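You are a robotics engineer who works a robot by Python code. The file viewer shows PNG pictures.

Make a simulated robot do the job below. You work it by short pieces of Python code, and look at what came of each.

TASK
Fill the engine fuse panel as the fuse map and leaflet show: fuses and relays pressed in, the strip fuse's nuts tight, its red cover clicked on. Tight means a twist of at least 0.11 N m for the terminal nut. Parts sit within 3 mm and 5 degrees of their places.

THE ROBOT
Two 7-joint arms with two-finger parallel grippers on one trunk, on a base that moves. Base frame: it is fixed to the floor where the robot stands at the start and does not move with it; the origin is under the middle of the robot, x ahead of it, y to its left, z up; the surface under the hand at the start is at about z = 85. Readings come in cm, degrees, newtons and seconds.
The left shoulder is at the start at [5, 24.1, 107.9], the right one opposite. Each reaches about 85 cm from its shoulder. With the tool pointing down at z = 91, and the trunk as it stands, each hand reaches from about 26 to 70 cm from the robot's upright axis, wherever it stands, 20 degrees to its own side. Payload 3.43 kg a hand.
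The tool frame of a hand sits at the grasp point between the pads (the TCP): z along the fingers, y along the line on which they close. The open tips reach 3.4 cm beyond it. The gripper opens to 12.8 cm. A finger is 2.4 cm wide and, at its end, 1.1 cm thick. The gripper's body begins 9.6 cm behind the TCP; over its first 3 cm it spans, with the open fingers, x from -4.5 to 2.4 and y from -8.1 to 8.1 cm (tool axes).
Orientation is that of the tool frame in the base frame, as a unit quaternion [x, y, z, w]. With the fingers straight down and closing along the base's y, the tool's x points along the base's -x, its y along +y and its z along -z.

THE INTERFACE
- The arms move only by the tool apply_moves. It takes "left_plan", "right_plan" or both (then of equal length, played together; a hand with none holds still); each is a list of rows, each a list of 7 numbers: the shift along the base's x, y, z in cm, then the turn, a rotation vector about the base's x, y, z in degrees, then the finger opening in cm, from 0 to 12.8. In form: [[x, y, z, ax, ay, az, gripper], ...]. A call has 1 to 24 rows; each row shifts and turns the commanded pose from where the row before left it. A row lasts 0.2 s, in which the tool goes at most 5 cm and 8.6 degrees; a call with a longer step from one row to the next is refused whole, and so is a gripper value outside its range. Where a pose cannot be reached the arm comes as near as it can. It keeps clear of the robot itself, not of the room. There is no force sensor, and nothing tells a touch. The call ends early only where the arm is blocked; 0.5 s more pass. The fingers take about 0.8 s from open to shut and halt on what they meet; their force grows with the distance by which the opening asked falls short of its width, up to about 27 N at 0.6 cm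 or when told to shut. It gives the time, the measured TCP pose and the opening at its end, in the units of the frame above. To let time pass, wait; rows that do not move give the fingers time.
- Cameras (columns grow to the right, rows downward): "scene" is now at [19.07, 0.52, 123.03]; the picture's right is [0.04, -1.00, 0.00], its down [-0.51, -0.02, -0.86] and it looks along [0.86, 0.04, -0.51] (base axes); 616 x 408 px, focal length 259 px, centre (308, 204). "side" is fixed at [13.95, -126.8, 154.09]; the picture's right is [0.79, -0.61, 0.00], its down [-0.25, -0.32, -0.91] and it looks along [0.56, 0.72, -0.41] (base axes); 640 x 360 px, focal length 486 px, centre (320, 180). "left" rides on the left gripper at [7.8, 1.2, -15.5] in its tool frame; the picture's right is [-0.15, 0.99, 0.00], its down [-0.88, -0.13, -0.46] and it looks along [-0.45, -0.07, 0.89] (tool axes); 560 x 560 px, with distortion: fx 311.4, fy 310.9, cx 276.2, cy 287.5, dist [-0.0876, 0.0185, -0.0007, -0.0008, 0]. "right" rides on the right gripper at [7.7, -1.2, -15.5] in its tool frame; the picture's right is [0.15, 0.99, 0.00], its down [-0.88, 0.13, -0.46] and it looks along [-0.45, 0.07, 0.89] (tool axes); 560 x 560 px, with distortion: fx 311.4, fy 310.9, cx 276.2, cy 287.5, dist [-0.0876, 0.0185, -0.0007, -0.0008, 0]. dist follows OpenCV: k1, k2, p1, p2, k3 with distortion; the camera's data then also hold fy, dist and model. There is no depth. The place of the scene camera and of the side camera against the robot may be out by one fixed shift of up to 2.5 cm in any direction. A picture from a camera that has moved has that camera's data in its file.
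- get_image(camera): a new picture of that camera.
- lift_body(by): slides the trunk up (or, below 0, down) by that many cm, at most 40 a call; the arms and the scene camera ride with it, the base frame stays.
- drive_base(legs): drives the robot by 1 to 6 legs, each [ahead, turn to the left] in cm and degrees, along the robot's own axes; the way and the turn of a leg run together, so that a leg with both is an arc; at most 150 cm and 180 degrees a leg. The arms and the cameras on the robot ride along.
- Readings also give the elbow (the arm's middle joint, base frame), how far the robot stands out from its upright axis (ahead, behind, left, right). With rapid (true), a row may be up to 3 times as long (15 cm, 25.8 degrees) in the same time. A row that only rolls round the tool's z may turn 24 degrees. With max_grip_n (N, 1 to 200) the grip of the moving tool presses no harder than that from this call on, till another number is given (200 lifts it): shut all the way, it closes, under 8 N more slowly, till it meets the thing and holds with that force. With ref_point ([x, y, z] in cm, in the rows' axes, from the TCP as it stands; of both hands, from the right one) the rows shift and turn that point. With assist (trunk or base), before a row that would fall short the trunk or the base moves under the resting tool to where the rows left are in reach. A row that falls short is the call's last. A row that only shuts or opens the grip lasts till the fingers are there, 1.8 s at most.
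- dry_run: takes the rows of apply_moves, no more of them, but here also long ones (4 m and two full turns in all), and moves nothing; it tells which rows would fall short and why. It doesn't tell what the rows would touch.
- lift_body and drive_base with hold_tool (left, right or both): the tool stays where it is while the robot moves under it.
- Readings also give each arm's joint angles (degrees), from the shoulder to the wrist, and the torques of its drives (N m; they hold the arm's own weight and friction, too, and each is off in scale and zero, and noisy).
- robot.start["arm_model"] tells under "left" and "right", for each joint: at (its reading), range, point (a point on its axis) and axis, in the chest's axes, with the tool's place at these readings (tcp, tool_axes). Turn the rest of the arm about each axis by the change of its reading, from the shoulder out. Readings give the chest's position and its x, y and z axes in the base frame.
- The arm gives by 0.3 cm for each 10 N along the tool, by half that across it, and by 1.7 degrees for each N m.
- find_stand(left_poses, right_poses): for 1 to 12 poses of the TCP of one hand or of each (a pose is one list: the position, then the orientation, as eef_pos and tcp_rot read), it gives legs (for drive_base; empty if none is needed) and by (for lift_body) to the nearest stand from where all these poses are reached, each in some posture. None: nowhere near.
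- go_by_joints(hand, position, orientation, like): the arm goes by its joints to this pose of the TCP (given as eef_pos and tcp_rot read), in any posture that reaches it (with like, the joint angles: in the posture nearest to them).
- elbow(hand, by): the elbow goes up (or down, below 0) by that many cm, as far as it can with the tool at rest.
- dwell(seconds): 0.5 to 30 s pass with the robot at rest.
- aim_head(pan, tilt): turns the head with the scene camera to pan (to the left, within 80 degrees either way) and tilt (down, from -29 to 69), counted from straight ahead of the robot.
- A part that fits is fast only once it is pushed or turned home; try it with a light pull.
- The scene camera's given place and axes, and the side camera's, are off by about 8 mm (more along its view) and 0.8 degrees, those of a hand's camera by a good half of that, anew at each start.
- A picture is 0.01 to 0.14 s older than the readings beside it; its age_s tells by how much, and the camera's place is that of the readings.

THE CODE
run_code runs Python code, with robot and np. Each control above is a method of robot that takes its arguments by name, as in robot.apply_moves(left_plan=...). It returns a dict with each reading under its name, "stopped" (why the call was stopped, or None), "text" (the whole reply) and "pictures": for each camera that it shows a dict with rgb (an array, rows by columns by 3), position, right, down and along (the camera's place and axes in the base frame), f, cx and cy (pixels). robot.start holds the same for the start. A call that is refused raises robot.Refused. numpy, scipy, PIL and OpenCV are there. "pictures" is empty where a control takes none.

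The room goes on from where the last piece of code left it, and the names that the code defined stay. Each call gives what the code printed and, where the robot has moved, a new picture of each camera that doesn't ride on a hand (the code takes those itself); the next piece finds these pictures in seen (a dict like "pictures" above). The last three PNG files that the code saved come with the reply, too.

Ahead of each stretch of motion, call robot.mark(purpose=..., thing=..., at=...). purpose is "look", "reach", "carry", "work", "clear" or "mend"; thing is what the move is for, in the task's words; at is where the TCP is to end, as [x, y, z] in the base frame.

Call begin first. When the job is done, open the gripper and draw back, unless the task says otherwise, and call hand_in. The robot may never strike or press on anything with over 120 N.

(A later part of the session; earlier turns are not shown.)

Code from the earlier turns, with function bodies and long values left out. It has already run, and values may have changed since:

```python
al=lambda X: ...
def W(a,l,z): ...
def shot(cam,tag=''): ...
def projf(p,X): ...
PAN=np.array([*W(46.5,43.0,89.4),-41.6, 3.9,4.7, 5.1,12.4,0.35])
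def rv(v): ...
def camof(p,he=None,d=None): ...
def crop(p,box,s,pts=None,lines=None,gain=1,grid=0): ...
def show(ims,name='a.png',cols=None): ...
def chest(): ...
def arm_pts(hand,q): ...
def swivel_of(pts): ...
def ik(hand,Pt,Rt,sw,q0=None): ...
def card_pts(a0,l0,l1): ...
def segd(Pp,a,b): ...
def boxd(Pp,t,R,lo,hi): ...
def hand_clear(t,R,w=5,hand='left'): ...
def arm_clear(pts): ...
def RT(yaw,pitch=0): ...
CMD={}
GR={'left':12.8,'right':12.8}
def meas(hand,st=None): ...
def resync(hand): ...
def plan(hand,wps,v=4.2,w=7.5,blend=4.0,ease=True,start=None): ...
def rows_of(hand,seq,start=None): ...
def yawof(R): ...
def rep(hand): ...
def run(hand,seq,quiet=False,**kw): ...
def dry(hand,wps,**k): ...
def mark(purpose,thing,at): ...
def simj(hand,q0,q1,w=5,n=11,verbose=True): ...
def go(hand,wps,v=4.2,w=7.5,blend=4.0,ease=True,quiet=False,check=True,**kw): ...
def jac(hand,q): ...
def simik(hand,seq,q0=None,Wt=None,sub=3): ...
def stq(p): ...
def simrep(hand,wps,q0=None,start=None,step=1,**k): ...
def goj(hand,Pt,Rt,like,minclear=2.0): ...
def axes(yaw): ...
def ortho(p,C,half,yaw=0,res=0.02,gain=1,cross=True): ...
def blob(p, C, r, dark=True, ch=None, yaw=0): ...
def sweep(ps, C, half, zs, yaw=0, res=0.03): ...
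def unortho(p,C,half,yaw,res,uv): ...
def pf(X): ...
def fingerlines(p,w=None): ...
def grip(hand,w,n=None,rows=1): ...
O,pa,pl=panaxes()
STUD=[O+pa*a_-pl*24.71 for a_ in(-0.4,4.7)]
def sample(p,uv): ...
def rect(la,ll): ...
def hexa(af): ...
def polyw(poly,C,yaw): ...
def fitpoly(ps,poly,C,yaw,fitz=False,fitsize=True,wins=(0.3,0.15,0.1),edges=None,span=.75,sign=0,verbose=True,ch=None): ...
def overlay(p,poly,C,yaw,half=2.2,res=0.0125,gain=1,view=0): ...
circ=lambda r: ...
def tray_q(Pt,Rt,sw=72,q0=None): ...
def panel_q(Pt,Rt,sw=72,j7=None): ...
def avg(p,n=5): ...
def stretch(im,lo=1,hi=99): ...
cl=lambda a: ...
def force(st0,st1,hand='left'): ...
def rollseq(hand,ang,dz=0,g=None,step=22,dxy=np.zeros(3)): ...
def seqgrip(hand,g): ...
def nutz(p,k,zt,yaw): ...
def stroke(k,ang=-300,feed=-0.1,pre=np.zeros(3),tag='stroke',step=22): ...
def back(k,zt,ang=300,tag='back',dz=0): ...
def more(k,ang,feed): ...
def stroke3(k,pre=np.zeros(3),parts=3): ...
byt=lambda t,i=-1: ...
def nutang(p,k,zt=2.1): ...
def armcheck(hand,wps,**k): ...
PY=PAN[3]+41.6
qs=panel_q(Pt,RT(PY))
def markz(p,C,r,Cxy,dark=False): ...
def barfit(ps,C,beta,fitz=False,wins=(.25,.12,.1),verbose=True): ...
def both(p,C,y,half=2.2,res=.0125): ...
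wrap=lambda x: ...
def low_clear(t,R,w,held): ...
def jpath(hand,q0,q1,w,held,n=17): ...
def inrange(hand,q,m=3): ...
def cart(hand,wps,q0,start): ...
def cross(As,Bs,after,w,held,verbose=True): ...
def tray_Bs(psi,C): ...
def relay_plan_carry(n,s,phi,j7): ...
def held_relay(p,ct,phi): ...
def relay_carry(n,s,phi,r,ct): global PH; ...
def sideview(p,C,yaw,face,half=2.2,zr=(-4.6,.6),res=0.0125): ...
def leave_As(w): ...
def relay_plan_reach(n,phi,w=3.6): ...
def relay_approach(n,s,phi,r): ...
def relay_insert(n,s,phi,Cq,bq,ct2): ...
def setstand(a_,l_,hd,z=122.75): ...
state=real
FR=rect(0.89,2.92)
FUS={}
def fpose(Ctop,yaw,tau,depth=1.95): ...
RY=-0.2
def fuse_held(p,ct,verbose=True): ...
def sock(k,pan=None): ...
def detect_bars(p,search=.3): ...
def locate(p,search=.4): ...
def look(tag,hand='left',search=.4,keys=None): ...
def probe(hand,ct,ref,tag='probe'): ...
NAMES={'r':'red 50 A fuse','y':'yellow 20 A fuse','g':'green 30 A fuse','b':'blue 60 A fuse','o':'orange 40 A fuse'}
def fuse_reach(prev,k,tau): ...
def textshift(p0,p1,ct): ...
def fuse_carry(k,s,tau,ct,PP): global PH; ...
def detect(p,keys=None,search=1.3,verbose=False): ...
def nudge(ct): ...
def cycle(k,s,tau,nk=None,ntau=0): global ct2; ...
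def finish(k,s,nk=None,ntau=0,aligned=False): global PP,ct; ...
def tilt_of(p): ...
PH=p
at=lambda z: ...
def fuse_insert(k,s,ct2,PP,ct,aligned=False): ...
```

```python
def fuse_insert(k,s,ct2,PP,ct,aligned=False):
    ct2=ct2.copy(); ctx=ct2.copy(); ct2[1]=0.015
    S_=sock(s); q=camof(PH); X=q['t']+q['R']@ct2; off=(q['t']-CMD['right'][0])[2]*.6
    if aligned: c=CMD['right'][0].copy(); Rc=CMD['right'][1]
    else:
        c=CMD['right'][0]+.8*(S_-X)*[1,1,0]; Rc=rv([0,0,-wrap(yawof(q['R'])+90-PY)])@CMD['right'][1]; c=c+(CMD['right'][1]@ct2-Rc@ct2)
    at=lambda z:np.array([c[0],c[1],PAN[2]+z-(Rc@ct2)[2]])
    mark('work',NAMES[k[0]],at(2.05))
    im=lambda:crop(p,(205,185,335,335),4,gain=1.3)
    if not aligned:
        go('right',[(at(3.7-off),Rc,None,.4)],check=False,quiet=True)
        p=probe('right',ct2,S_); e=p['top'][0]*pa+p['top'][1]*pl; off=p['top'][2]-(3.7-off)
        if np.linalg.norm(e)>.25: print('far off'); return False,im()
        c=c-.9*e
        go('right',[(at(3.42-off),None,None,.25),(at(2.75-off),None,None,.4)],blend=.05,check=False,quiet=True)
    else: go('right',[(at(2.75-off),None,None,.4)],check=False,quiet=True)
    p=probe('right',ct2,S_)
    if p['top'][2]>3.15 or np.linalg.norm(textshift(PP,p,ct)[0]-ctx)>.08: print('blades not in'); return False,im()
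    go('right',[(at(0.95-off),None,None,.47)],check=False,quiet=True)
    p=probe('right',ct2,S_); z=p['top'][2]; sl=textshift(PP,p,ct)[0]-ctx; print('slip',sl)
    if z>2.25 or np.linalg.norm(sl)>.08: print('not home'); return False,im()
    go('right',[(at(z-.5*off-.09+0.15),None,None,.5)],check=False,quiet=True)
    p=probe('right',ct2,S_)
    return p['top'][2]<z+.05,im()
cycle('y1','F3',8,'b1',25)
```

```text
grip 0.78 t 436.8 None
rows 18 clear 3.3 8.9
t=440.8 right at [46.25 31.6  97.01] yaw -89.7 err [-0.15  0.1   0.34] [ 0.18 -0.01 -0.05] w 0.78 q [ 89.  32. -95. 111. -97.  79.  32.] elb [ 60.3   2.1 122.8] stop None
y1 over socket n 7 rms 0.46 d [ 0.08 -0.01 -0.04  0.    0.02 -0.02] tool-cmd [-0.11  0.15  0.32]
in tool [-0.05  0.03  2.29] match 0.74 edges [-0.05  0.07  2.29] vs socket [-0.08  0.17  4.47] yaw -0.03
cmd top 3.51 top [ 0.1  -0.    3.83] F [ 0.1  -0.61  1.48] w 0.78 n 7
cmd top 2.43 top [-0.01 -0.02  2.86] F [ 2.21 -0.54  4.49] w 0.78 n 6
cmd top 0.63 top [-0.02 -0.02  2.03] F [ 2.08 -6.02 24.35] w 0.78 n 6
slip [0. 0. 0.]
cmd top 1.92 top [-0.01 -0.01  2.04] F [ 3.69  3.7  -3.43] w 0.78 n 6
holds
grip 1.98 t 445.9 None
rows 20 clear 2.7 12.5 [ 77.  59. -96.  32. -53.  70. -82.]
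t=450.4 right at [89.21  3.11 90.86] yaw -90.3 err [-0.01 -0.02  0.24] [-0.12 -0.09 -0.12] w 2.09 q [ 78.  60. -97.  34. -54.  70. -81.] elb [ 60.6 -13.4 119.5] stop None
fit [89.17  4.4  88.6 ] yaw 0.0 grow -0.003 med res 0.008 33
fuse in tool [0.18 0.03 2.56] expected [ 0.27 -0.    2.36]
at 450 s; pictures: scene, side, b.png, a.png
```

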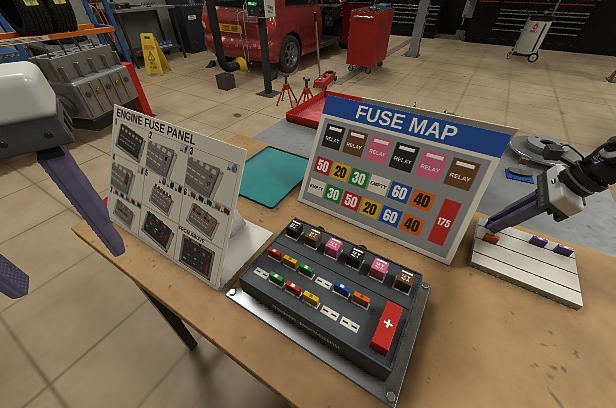

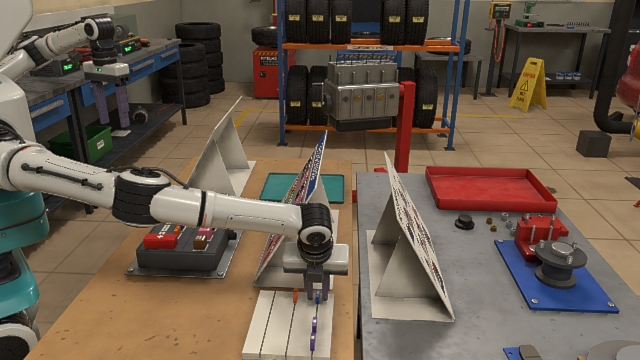

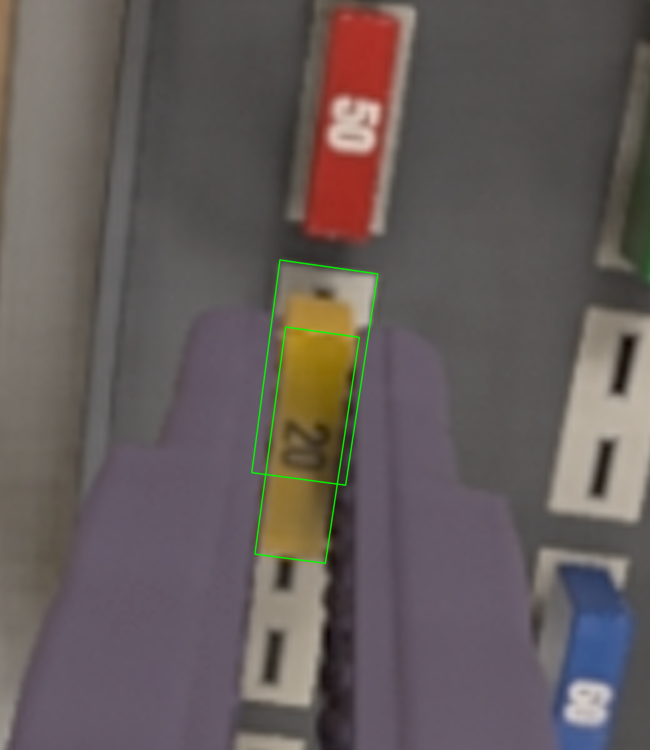

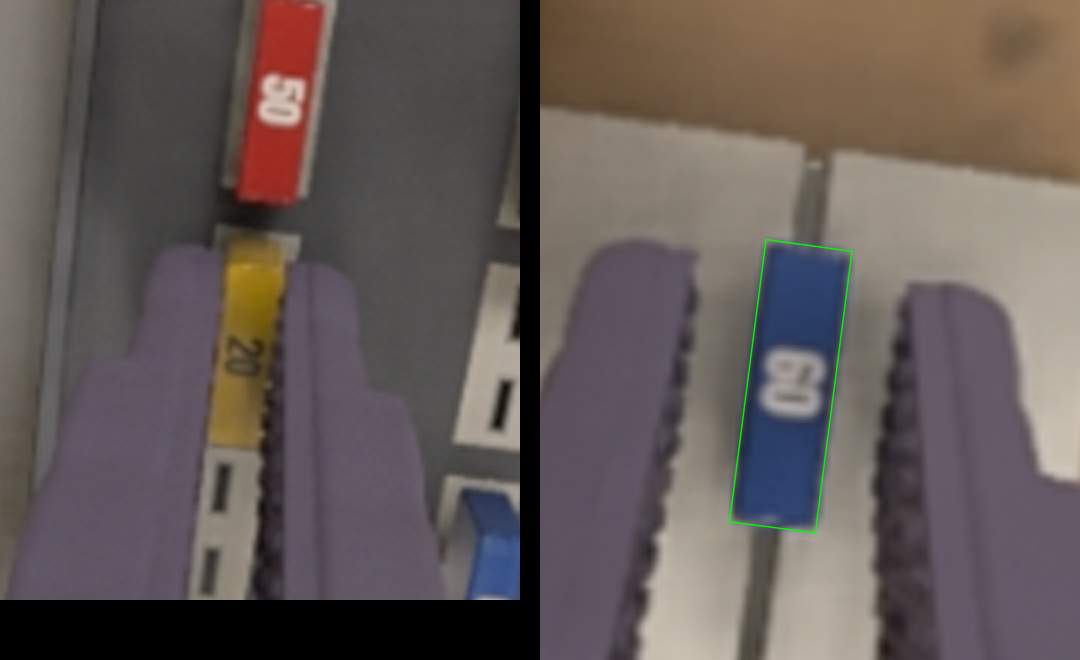

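```python
k,s,tau='b1','F4',25
S_=sock(s); R=RT(PY-90,-tau); hov=S_+[0,0,4.15]-R@np.array([.25,0,2.4]); c=CMD['right'][0]; g=al(c); h_=al(hov)
wps=[(c+[0,0,2.2],None,0,1.5),(c+[0,0,6],None,0,3),(W(66,min(g[1],-2),101),R,0),(W(h_[0]+1,max(h_[1]-7,16),101.5),R,0),(hov+[0,0,3],None,0),(hov,None,0,2.2),(hov-[0,0,3.4],None,0,2.2)]
seq=plan('right',wps,blend=6); Q=simik('right',seq,sub=1); print(len(seq),np.round(Q[-1]),'hc',min(hand_clear(p_,R_,1,'right') for p_,R_,_ in seq),'ac',min(arm_clear(arm_pts('right',q_)[2]) for q_ in Q))
s2=seq
while len(s2)>24: s2=s2[1::2]+([s2[-1]] if len(s2)%2 else [])
tx=robot.dry_run(right_plan=rows_of('right',s2))['text']; print(tx[:300]); assert 'every row is in reach' in tx
mark('reach','blue fuse',c-[0,0,.18])
run('right',[(c-[0,0,.18],CMD['right'][1],GR['right'])])
p=avg(shot('right',k+' pre'),3); q=camof(p)
Cq,yq=fitpoly([p],FR,FUS[k],RY,wins=(.2,.12,.1)); ct=q['R'].T@(Cq-q['t']); PP=p; print('fuse in tool',ct)
assert 2.25<ct[2]<2.52
cycle('b1','F4',25,'o1',25)
```

```text
21 [  84.   52. -102.  131. -120.   59.   40.] hc 2.7460289757958907 ac 12.542190634105772
every row is in reach
t=450.9 right at [89.16  3.18 90.66] yaw -90.3 err [-0.05  0.05  0.21] [-0.11 -0.07 -0.09] w 2.09 q [ 78.  60. -97.  34. -53.  70. -81.] elb [ 60.7 -12.9 119.2] stop None
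fit [89.13  4.41 88.6 ] yaw -0.2 grow -0.001 med res 0.008 31
fuse in tool [0.24 0.01 2.43]
grip 0.79 t 451.7 None
rows 19 clear 2.7 12.5
t=455.9 right at [46.33 26.74 96.78] yaw -89.6 err [-0.1   0.1   0.29] [ 0.08 -0.06  0.04] w 0.79 q [  87.   52.  -98.  132. -114.   63.   38.] elb [ 61.6  -9.  121.9] stop None
b1 over socket n 6 rms 0.30 d [ 0.02 -0.03  0.   -0.02  0.02 -0.  ] tool-cmd [-0.11  0.06  0.33]
in tool [ 0.24 -0.    2.43] match 0.98 edges [0.26 0.04 2.44] vs socket [-0.11  0.06  4.48] yaw 0.05
cmd top 3.50 top [ 0.04 -0.02  3.73] F [ 0.24 -1.2   0.88] w 0.79 n 6
cmd top 2.52 top [ 0.01 -0.04  2.88] F [ 0.38 -0.58  4.05] w 0.79 n 6
cmd top 0.72 top [-0.01 -0.01  2.03] F [ 1.68 -5.54 23.55] w 0.79 n 6
slip [0. 0. 0.]
cmd top 1.97 top [0.   0.02 2.04] F [ 2.26  2.82 -4.7 ] w 0.79 n 6
holds
grip 2.0 t 460.9 None
rows 18 clear 2.8 12.9 [  83.   73. -104.   61.  -57.   60.  -70.]
t=465.0 right at [84.15  3.04 90.96] yaw -90.1 err [-0.04 -0.08  0.34] [0.07 0.02 0.07] w 2.09 q [  82.   73. -102.   61.  -58.   61.  -69.] elb [ 58.3 -20.  121.1] stop None
fit [84.14  4.5  88.6 ] yaw -0.1 grow -0.010 med res 0.011 35
fuse in tool [0.27 0.05 2.76] expected [ 0.27 -0.    2.36]
at 465 s; pictures: scene, side, b.png, a.png
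```

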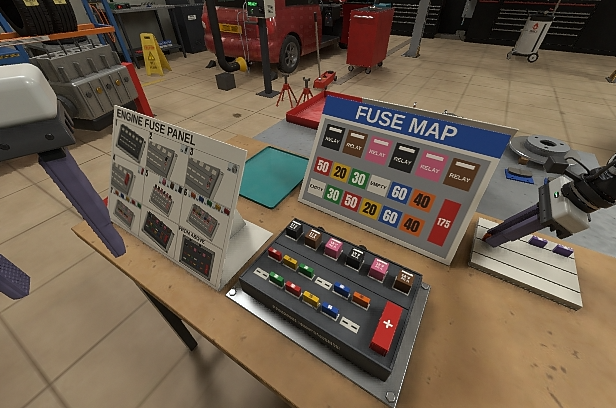

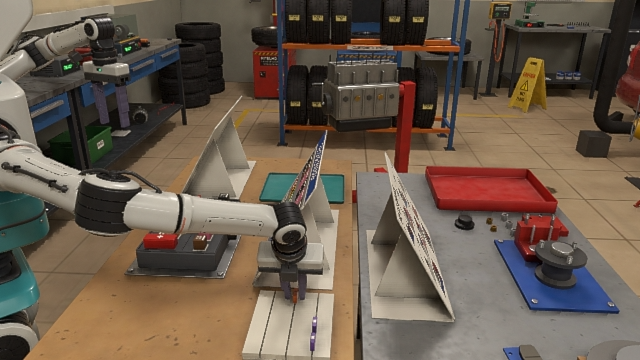

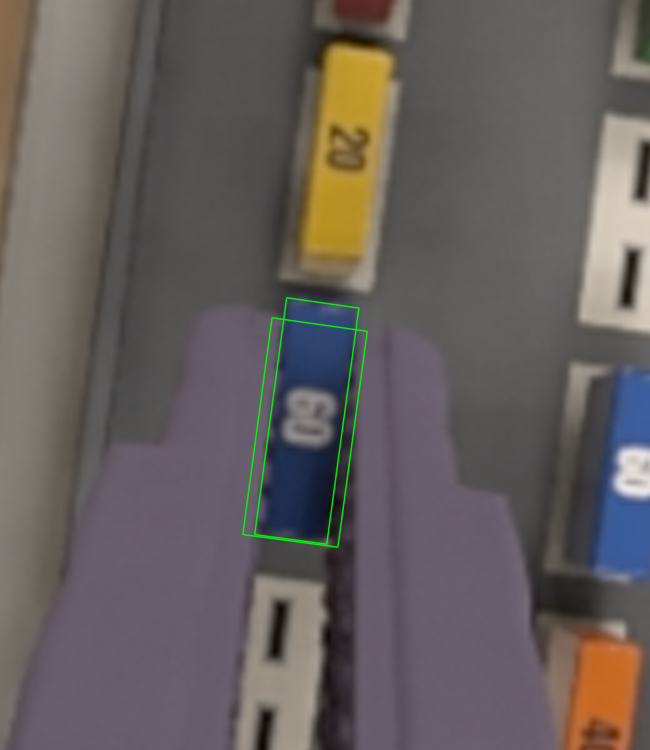

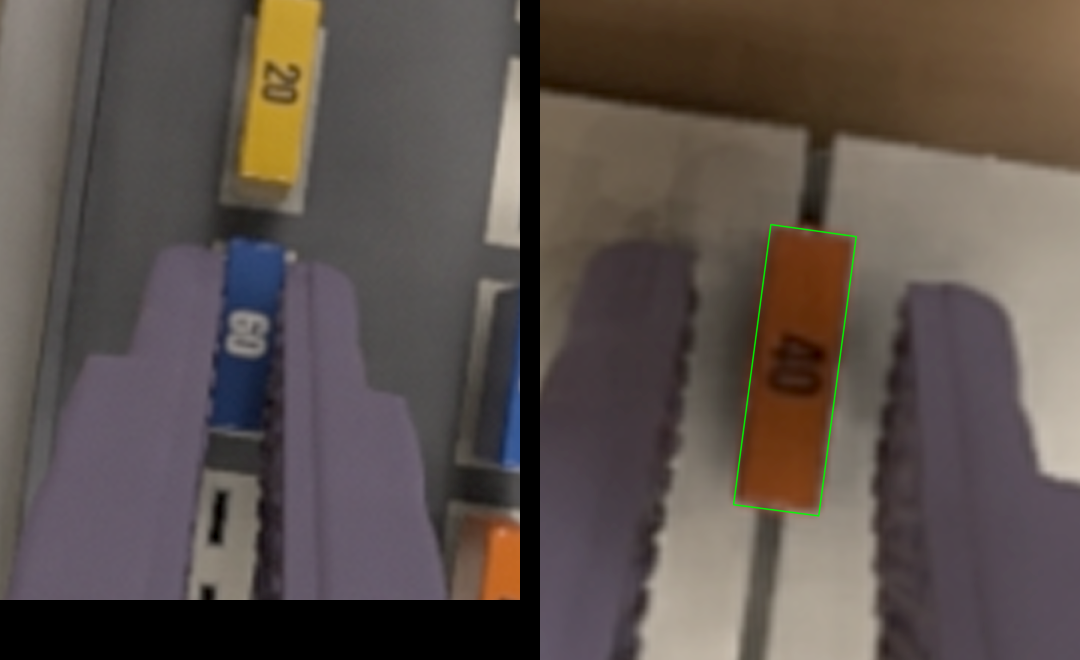

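```python
k,s,tau='o1','F5',25
print([j['range'] for j in robot.start['arm_model']['right']['joints']] if 'joints' in robot.start['arm_model']['right'] else robot.start['arm_model']['right'].keys())
S_=sock(s); R=RT(PY-90,-tau); hov=S_+[0,0,4.15]-R@np.array([.25,0,2.4]); c=CMD['right'][0]; g=al(c); h_=al(hov)
wps=[(c+[0,0,2.2],None,0,1.5),(c+[0,0,6],None,0,3),(W(66,min(g[1],-2),101),R,0),(W(h_[0]+1,max(h_[1]-7,16),101.5),R,0),(hov+[0,0,3],None,0),(hov,None,0,2.2),(hov-[0,0,3.4],None,0,2.2)]
seq=plan('right',wps,blend=6); Q=simik('right',seq,sub=1); print(len(seq),np.round(Q[-1]),np.round(np.max(Q,0)),np.round(np.min(Q,0)),'hc',min(hand_clear(p_,R_,1,'right') for p_,R_,_ in seq),'ac',min(arm_clear(arm_pts('right',q_)[2]) for q_ in Q))
s2=seq
while len(s2)>24: s2=s2[1::2]+([s2[-1]] if len(s2)%2 else [])
tx=robot.dry_run(right_plan=rows_of('right',s2))['text']; print(tx[:400])
print('studs',[pf(x) for x in (STUD if not isinstance(STUD,dict) else STUD.values())],'F5',pf(S_))
```

```text
dict_keys(['at', 'range', 'point', 'axis', 'slides', 'tcp', 'tool_axes'])
19 [  81.   60. -102.  137. -122.   60.   37.] [ 96. 108. -94. 143. -58.  71.  37.] [  81.   60. -102.   61. -122.   60.  -69.] hc 2.7824185587831214 ac 13.011793831548374
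right hand would fall short: row 13, 14 (row 13: joint 4 at its end (1 is at the shoulder); short by 2.1 cm and 0.0 degrees; another posture of the arm reaches the last pose; with assist the robot looks for a place from which the rows are in reach)
studs [array([ -0.4 , -24.71,   0.  ]), array([  4.7 , -24.71,   0.  ])] F5 [  0.   -19.26   0.  ]
at 465 s; pictures: scene, side
```

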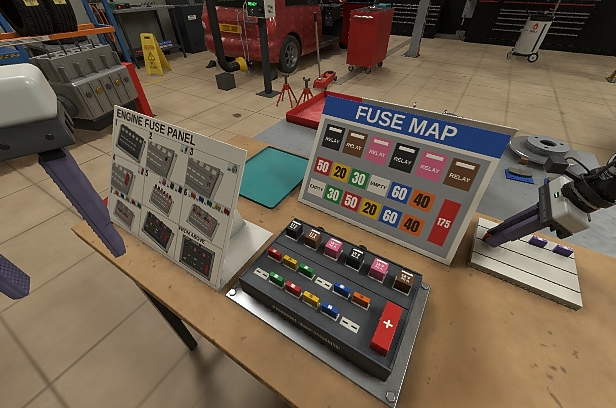

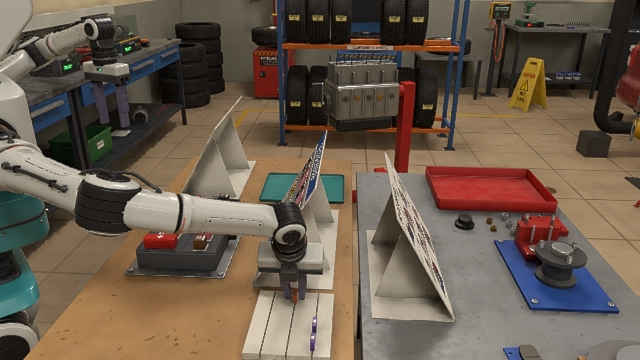

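```python
print(robot.start['arm_model']['right']['range'])
def carry_wps(hov,R):
    c=CMD['right'][0]; h_=al(hov); g=al(c)
    return [(c+[0,0,2.2],None,0,1.5),(c+[0,0,6],None,0,3),(W(66,min(g[1],-2),101),R,0),(W(h_[0]+6,h_[1]-3,101),R,0),(hov+[0,0,2.2],None,0,3),(hov,None,0,2.0)]
wps=carry_wps(hov,R)+[(hov-[0,0,3.4],None,0,2.2)]
seq=plan('right',wps,blend=6); Q=simik('right',seq,sub=1); print(len(seq),np.round(Q[-1]),np.round(np.max(Q,0)),np.round(np.min(Q,0)),'hc',min(hand_clear(p_,R_,1,'right') for p_,R_,_ in seq),'ac',min(arm_clear(arm_pts('right',q_)[2]) for q_ in Q))
for (p_,R_,_),q_ in zip(seq,Q): print(np.round(al(p_),1),np.round(q_), '%.1f'%hand_clear(p_,R_,1,'right'))
tx=robot.dry_run(right_plan=rows_of('right',seq))['text']; print(tx[:400])
```

```text
[[-66.0, 170.0], [-23.0, 147.0], [-147.0, 147.0], [2.0, 144.0], [-164.0, 164.0], [-115.0, 115.0], [-172.0, 172.0]]
19 [  84.   59. -104.  137. -122.   59.   38.] [ 96. 107. -96. 139. -58.  70.  38.] [  83.   59. -104.   61. -122.   59.  -69.] hc 2.782201296453737 ac 13.012769863955139
[84.2  3.1 91.4] [  83.   73. -102.   61.  -58.   62.  -69.] 2.8
[84.2  3.1 92.9] [  85.   74. -102.   62.  -60.   63.  -67.] 3.0
[84.   3.1 95.8] [  89.   75. -101.   64.  -62.   67.  -65.] 3.9
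[80.8  2.2 97.4] [  92.   83. -101.   77.  -66.   68.  -58.] 5.7
[76.9  1.1 98.4] [  94.   90. -100.   88.  -70.   68.  -53.] 6.7
[73.  -0.  99.3] [ 95.  97. -99.  99. -73.  69. -49.] 8.6
[ 69.   -0.8 100.2] [ 96. 104. -98. 109. -75.  70. -45.] 11.3
[ 65.2   0.5 100.9] [ 96. 107. -97. 118. -77.  70. -38.] 13.2
[ 62.5   3.6 101. ] [ 96. 105. -96. 124. -80.  68. -29.] 14.0
[ 60.3   7.1 101. ] [ 95. 100. -96. 129. -83.  66. -20.] 15.0
[ 58.1  10.7 101. ] [ 95.  94. -97. 132. -87.  64. -10.] 16.5
[ 55.9  14.2 101. ] [ 95.  87. -97. 134. -92.  63.   1.] 18.4
[ 53.7  17.7 101. ] [ 95.  78. -97. 135. -96.  63.  11.] 20.3
[ 51.2  20.3 100.5] [  94.   71.  -97.  136. -100.   63.   21.] 22.2
[48.8 21.6 99.6] [  93.   66.  -98.  138. -105.   63.   29.] 23.9
[46.6 22.7 98.3] [  91.   61. -100.  139. -111.   63.   36.] 24.8
[46.4 22.8 96.3] [  88.   60. -101.  139. -115.   61.   37.] 24.5
[46.4 22.8 94.2] [  85.   60. -103.  137. -120.   60.   38.] 23.8
[46.4 22.8 93.1] [  84.   59. -104.  137. -122.   59.   38.] 23.3
every row is in reach
at 465 s; pictures: scene, side
```

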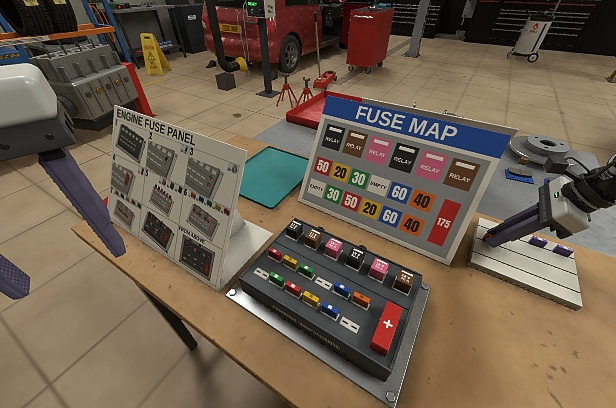

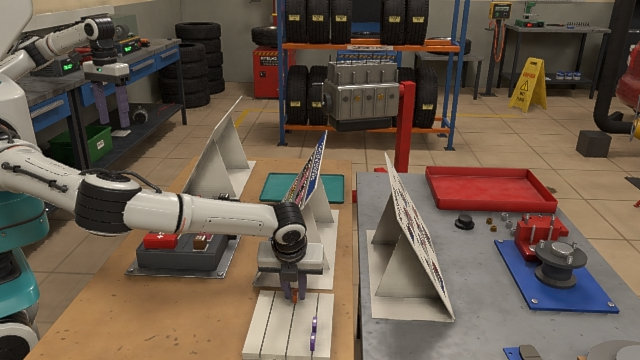

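```python
def fuse_carry(k,s,tau,ct,PP):
    global PH
    S_=sock(s); R=RT(PY-90,-tau); c0=ct*[1,0,1]; hov=S_+[0,0,3.95]-R@c0
    grip('right',0,200); assert 0.7<state['right_width']<0.9
    mark('carry',NAMES[k[0]],hov-[0,0,1.9])
    go('right',carry_wps(hov,R),blend=6)
    p=avg(look(k+' over socket','right'),2); q=camof(p); PH=p
    ct2,mv=textshift(PP,p,ct); X=q['t']+q['R']@ct2
    print('in tool',ct2,'match %.2f'%mv,'edges',fuse_held(p,ct2)[1],'vs socket',pf(X)-pf(S_),'yaw %.2f'%wrap(yawof(q['R'])+90-PY))
    assert mv>.65
    return ct2,crop(p,(205,185,335,335),5,gain=1.3,lines=[projf(q,cl(polyw(FR,X,PY))),projf(q,cl(polyw(rect(1.45,3.3),S_,PY)))])
c,Rc=CMD['right']; t=c+Rc[:,2]*.34+Rc[:,1]*.03
mark('reach','orange fuse',t)
run('right',[(t,Rc,GR['right'])])
p=avg(shot('right',k+' pre'),3); q=camof(p)
Cq,yq=fitpoly([p],FR,FUS[k],RY,wins=(.2,.12,.1)); ct=q['R'].T@(Cq-q['t']); PP=p; print('fuse in tool',ct)
assert 2.25<ct[2]<2.55
cycle('o1','F5',25)
```

```text
t=465.6 right at [84.13  3.28 90.66] yaw -90.2 err [-0.09  0.01  0.34] [0.08 0.04 0.05] w 2.09 q [  82.   72. -102.   60.  -57.   61.  -70.] elb [ 58.5 -19.5 121.3] stop None
fit [84.12  4.5  88.6 ] yaw 0.1 grow -0.012 med res 0.008 35
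fuse in tool [0.21 0.02 2.37]
grip 0.8 t 466.4 None
t=470.4 right at [46.4  22.84 96.51] yaw -89.8 err [-0.04 -0.01  0.26] [-0.07 -0.04 -0.17] w 0.8 q [  87.   60. -100.  138. -115.   62.   37.] elb [ 60.6 -13.2 122.1] stop None
o1 over socket n 7 rms 0.46 d [-0.01 -0.05 -0.04 -0.05  0.06  0.02] tool-cmd [-0.05 -0.01  0.19]
in tool [0.2  0.   2.37] match 0.56 edges [ 0.21 -0.01  2.37] vs socket [-0.04 -0.03  4.14] yaw -0.12
Traceback (most recent call last):
  File "code138", line 18, in <module>
    cycle('o1','F5',25)
    ~~~~~^^^^^^^^^^^^^^
  File "code119", line 6, in cycle
    ct2,im=fuse_carry(k,s,tau,ct,PP); show([im],'b.png')
           ~~~~~~~~~~^^^^^^^^^^^^^^^
  File "code138", line 10, in fuse_carry
    assert mv>.65
           ^^^^^^
AssertionError
at 470 s; pictures: scene, side
```

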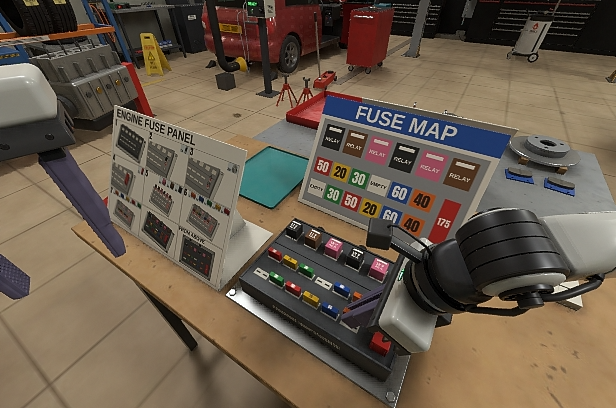

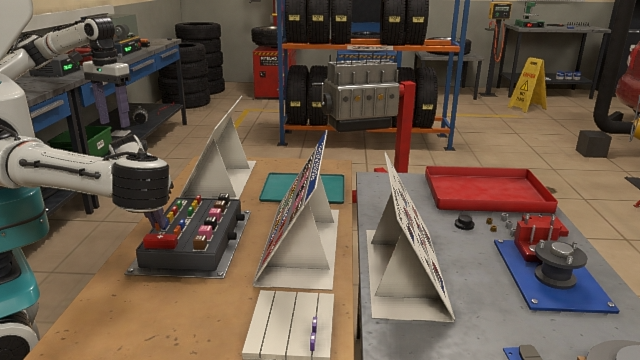

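```python
S_=sock('F5'); p=PH; q=camof(p); ct2,mv=textshift(PP,p,ct); X=q['t']+q['R']@ct2
show([crop(PP,(225,205,315,315),6,gain=1.5),crop(p,(205,185,335,335),5,gain=1.5,lines=[projf(q,cl(polyw(FR,X,PY))),projf(q,cl(polyw(rect(1.45,3.3),S_,PY)))])])
```

```text
at 470 s; pictures: a.png
```

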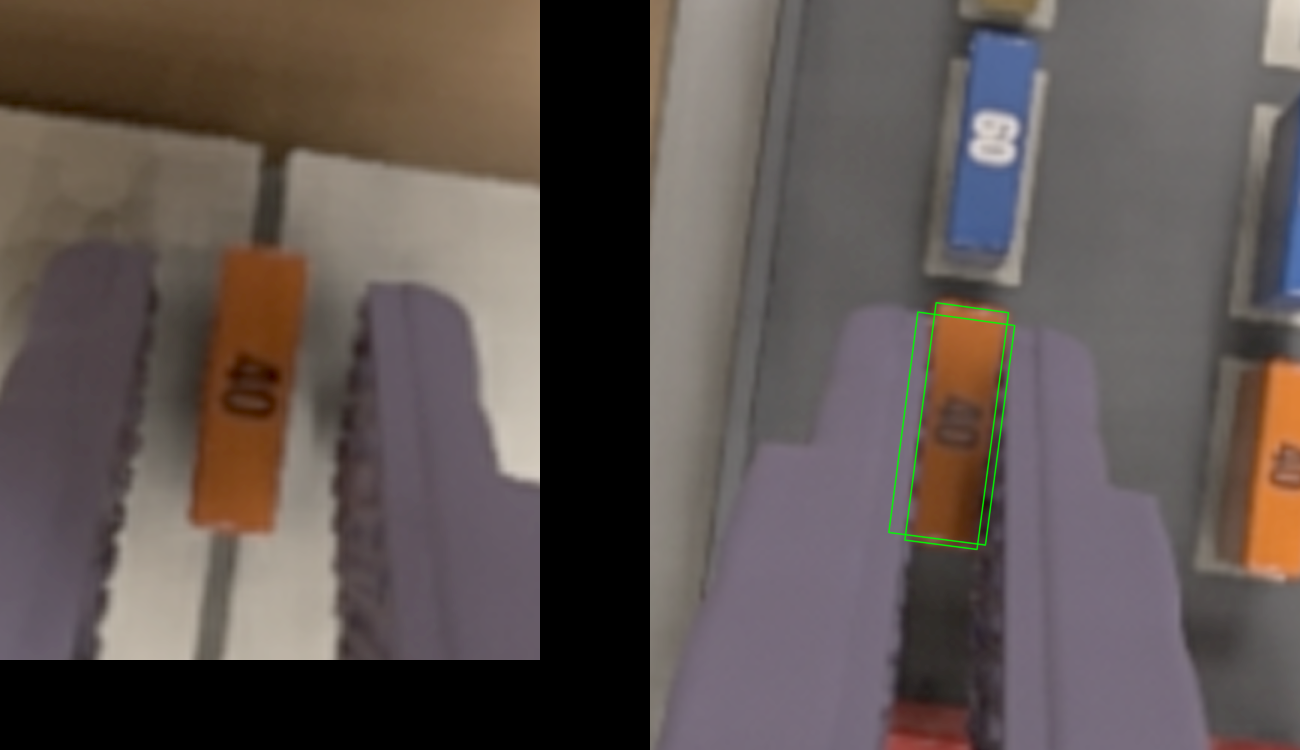

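```python
PP=PH; ct=ct2.copy()
finish('o1','F5')
```

```text
cmd top 3.58 top [-0.04 -0.04  3.84] F [ 0.21 -1.67  2.1 ] w 0.8 n 7
cmd top 2.50 top [0.   0.01 2.86] F [ 0.29 -2.55  5.54] w 0.8 n 6
cmd top 0.70 top [-0.02 -0.01  2.07] F [-0.03 -5.21 23.62] w 0.8 n 6
slip [0. 0. 0.]
cmd top 2.00 top [0.   0.01 2.06] F [ 0.12  2.18 -3.48] w 0.8 n 6
holds
grip 1.99 t 475.1 None
at 475 s; pictures: scene, side, a.png
```

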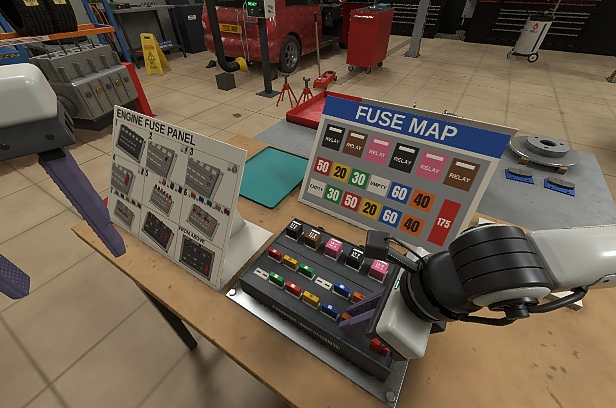

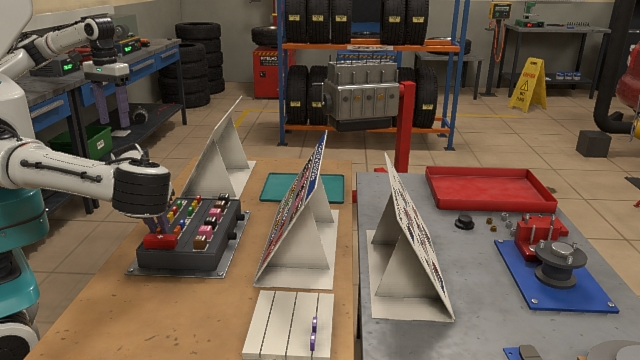

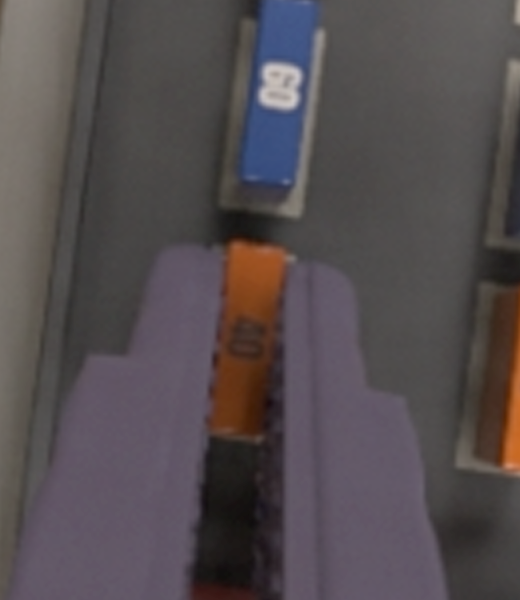

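```python
V0=avg(look('end low','right'),3)
c,Rc=CMD['right']; R=RT(PY-90,-20)
wps=[(c+[0,0,3.5],None,2.0,2.4),(W(52,19,103),R,5.0),(W(57,10,109),R,7.0)]
seq=plan('right',wps,blend=5); Q=simik('right',seq,sub=1); print(len(seq),np.round(np.max(Q,0)),np.round(np.min(Q,0)),'hc',min(hand_clear(p_,R_,g_,'right') for p_,R_,g_ in seq),'ac',min(arm_clear(arm_pts('right',q_)[2]) for q_ in Q))
mark('clear','orange fuse',wps[-1][0])
go('right',wps,blend=5)
V1=avg(look('end high','right'),4); SE=avg(shot('scene','end'),4)
show([crop(V1,(120,20,440,340),3,gain=1.3),crop(SE,(220,205,440,405),4,gain=1.3)])
```

```text
end low n 6 rms 0.67 d [ 0.03 -0.09  0.04 -0.04  0.02  0.01] tool-cmd [-0.01 -0.09  0.21]
8 [106.  89. -88. 139. -77.  83.  37.] [  85.   60. -100.  131. -117.   61.   -3.] hc 18.94915721709066 ac 29.95585530467897
t=477.1 right at [ 56.9   10.11 109.18] yaw -89.5 err [-0.1   0.11  0.18] [ 0.07 -0.19  0.16] w 6.98 q [103.  89. -85. 132. -77.  83.  -3.] elb [ 53.5 -26.9 124.1] stop None
end high n 4 rms 0.30 d [ 0.02 -0.1   0.02 -0.02 -0.02 -0.02] tool-cmd [-0.1   0.05  0.22]
at 477 s; pictures: scene, side, a.png
```

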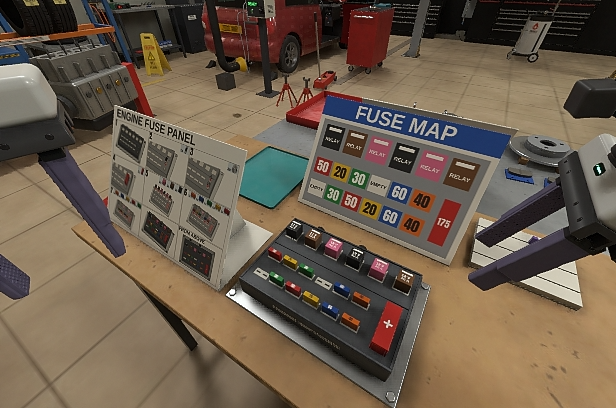

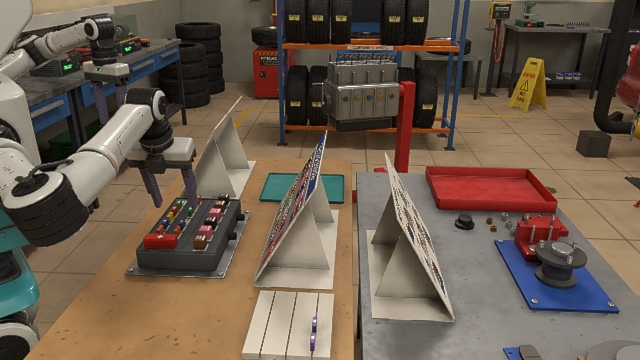

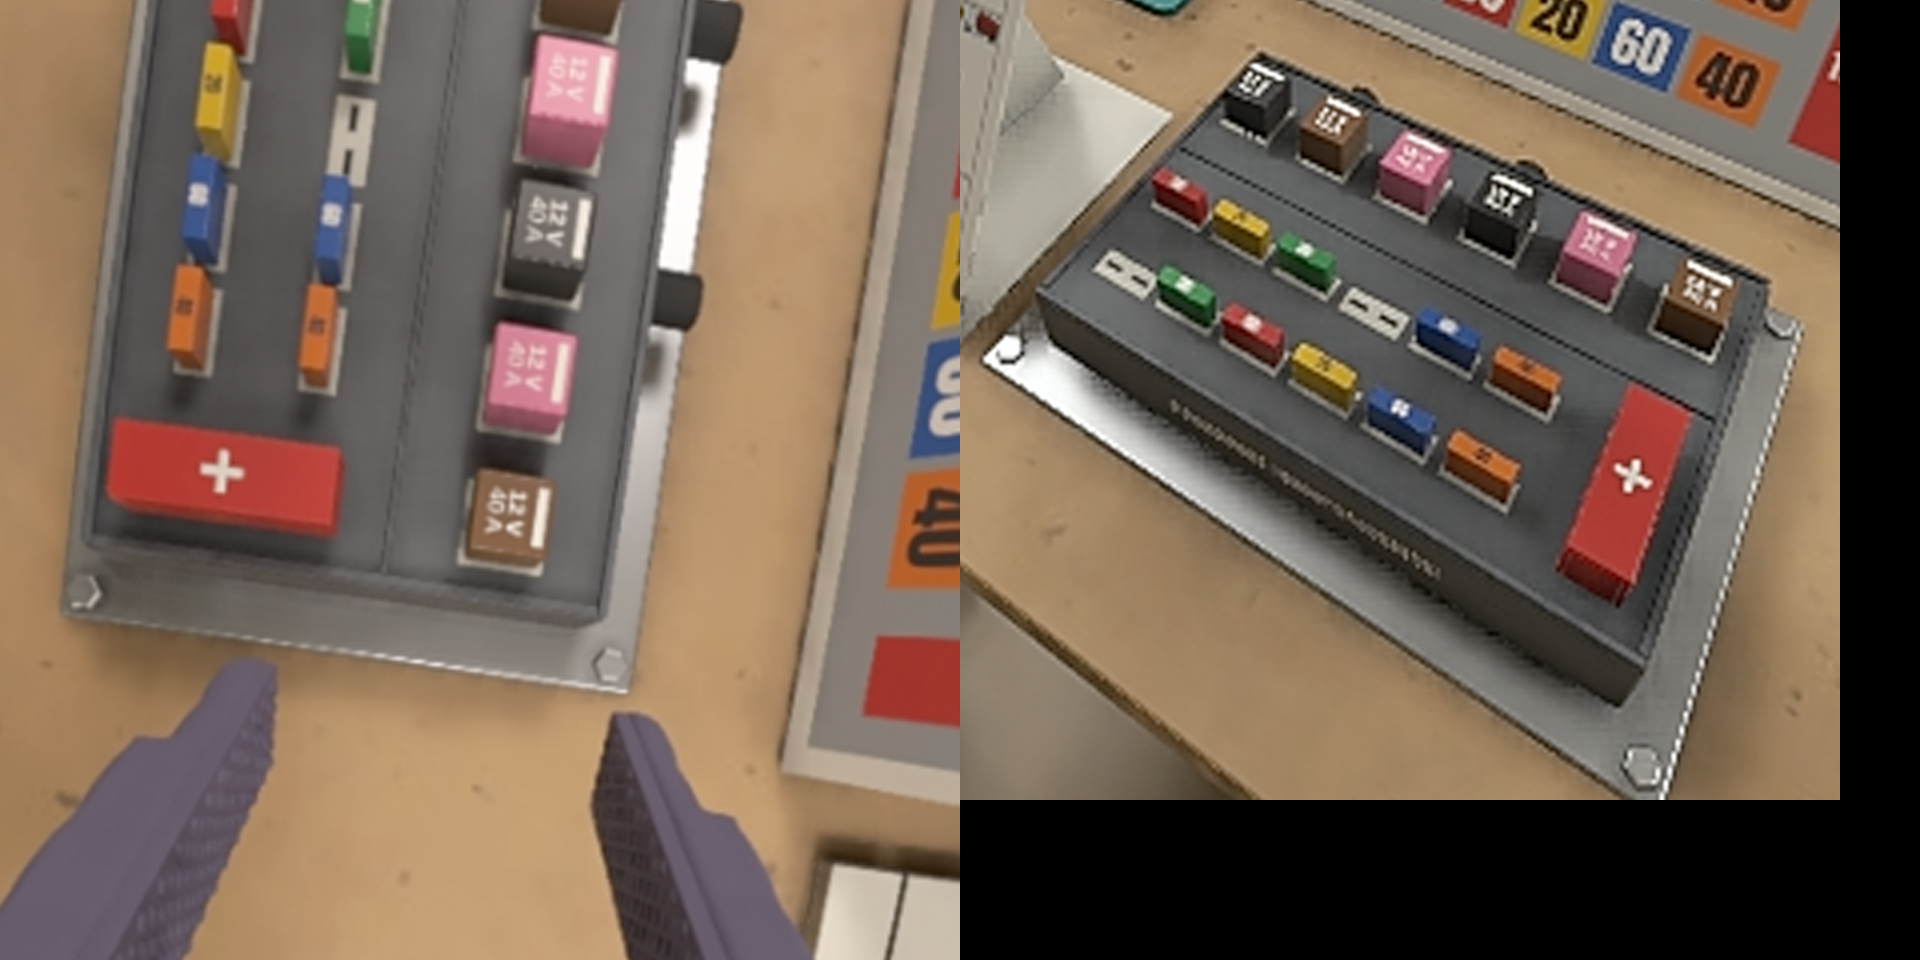

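```python
q=camof(V1); lines=[]
for s in ['M0','M1','M2','M4','M5','F1','F2','F3','F4','F5']:
    X=sock(s)+[0,0,2.05]; u=projf(q,X[None])[0]; lines.append(projf(q,cl(polyw(FR,X,PY))))
    if u[1]>12:
        try:
            Cq,yq=fitpoly([V1],FR,X,PY,wins=(.25,.18,.14)); d=X-q['pos'] if 'pos' in q else None
            print(s,'offset at z=2.05',np.round(pf(Cq)-pf(X),2),'yaw',round(yq-PY,1))
        except Exception as e: print(s,e)
for i in range(6): lines.append(projf(q,cl(polyw(rect(2.8,2.8),sock('R%d'%i)+[0,0,2.87],PY))))
show([crop(V1,(130,0,350,220),6,gain=1.3,lines=lines)],'a.png')
show([crop(SE,(295,90,520,270),4,gain=1.2),crop(SE,(105,100,250,295),4,gain=1.2)],'b.png')
qs=camof(SE)
try:
    ls=[projf(qs,cl(polyw(FR,sock(s)+[0,0,2.05],PY))) for s in ['M0','M1','M2','M4','M5','F1','F2','F3','F4','F5']]+[projf(qs,cl(polyw(rect(1.45,3.3),sock(s),PY))) for s in ['M3','F0']]
    show([crop(SE,(245,235,385,345),10,gain=1.3,lines=ls)],'c.png')
except Exception as e: print(e)
```

```text
fit [50.95 35.74 92.29] yaw 0.8 grow -0.050 med res 0.015 34
M2 offset at z=2.05 [-0.03  0.12  0.  ] yaw 0.5
fit [51.06 27.97 92.29] yaw 1.5 grow -0.024 med res 0.037 32
M4 offset at z=2.05 [ 0.04  0.06 -0.  ] yaw 1.2
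fit [51.17 24.   92.29] yaw 0.5 grow 0.119 med res 0.007 32
M5 offset at z=2.05 [ 0.13 -0.06 -0.  ] yaw 0.2
fit [46.37 31.78 92.29] yaw 0.6 grow -0.008 med res 0.007 34
F3 offset at z=2.05 [-0.03  0.04 -0.  ] yaw 0.3
fit [46.41 27.96 92.29] yaw 0.8 grow -0.023 med res 0.018 33
F4 offset at z=2.05 [-0.01  0.06  0.  ] yaw 0.4
fit [46.43 24.1  92.29] yaw 0.2 grow -0.010 med res 0.005 33
F5 offset at z=2.05 [-0.01  0.06 -0.  ] yaw -0.1
Traceback (most recent call last):
  File "code142", line 12, in <module>
    qs=camof(SE)
  File "code16", line 15, in camof
    if 'tp' not in p: p['tp']=toolpose(p)
                              ~~~~~~~~^^^
  File "code16", line 7, in toolpose
    hand=p['cam']; t1,R1=tcp_of(p['st'],hand); t2,R2_=fk_of(p['st'],hand)
                         ~~~~~~^^^^^^^^^^^^^^
  File "code14", line 3, in tcp_of
    def tcp_of(st,hand): return np.array(st[hand+'_eef_pos'],float),Rot.from_quat(st[hand+'_tcp_rot']).as_matrix()
                                         ~~^^^^^^^^^^^^^^^^^
KeyError: 'scene_eef_pos'
at 477 s; pictures: a.png, b.png
```

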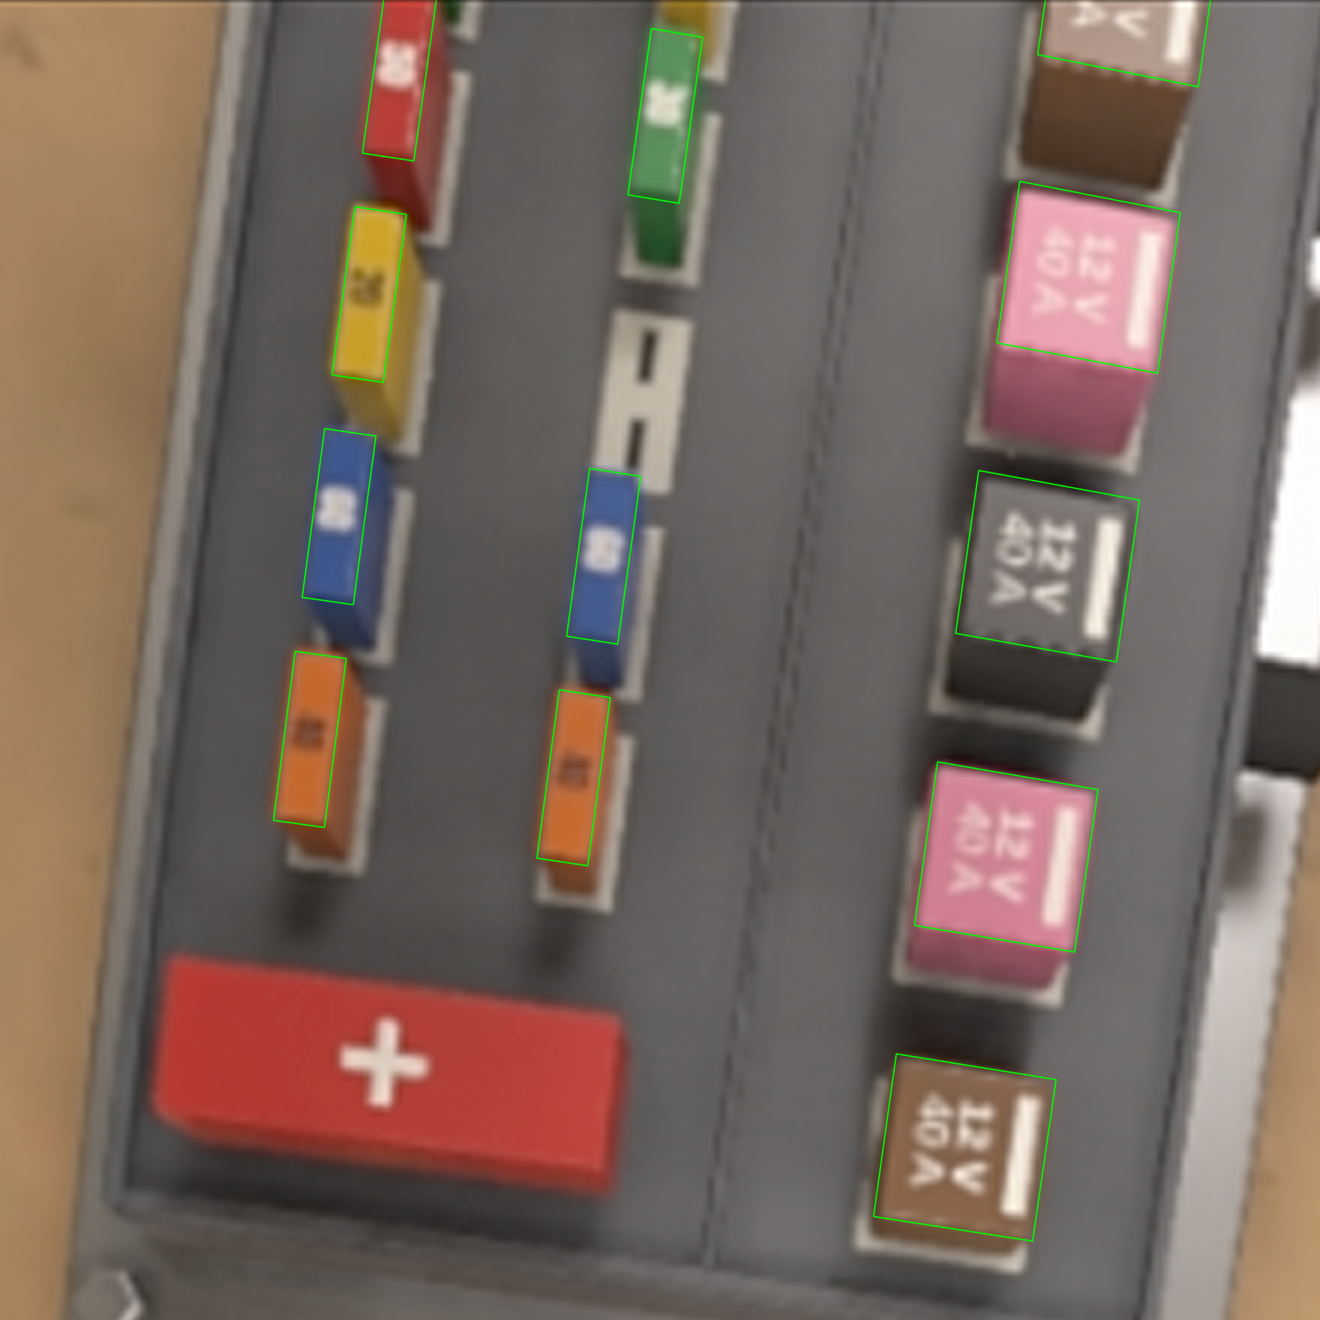

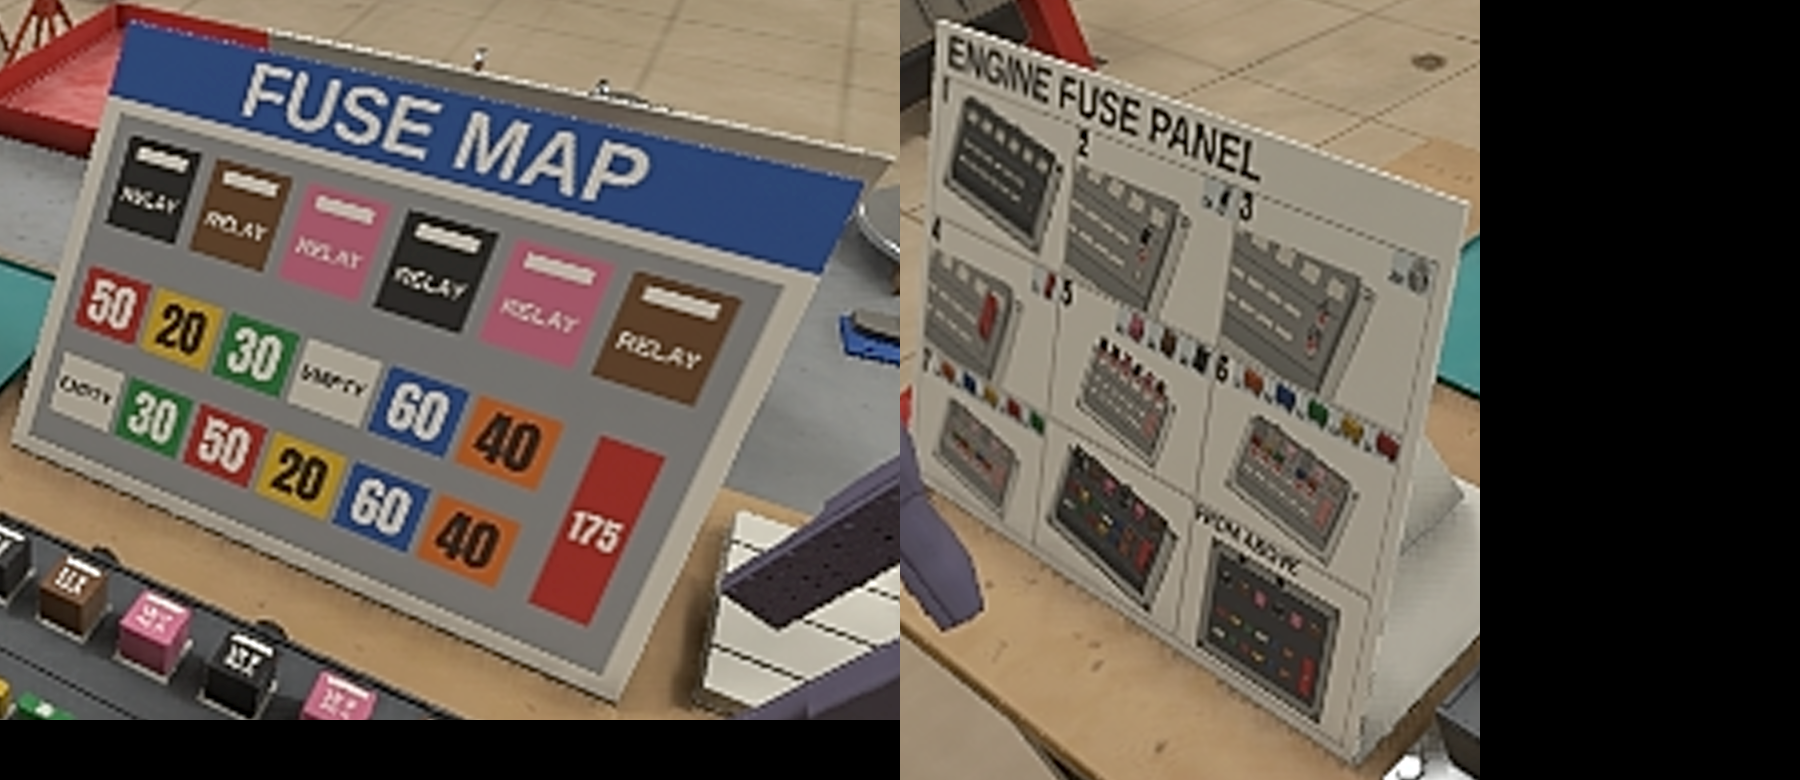

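```python
s1=robot.get_image(camera='side')['pictures']['side']['rgb']; s0=robot.start['pictures']['side']['rgb']
from PIL import Image
im=np.hstack([s0[80:360,100:420],s1[80:360,100:420]])
Image.fromarray(im.astype(np.uint8)).resize((1600,700),Image.LANCZOS).save('a.png')
print(state['left_width'],state['right_width'])
```

```text
7.0 6.98
at 477 s; pictures: a.png
```

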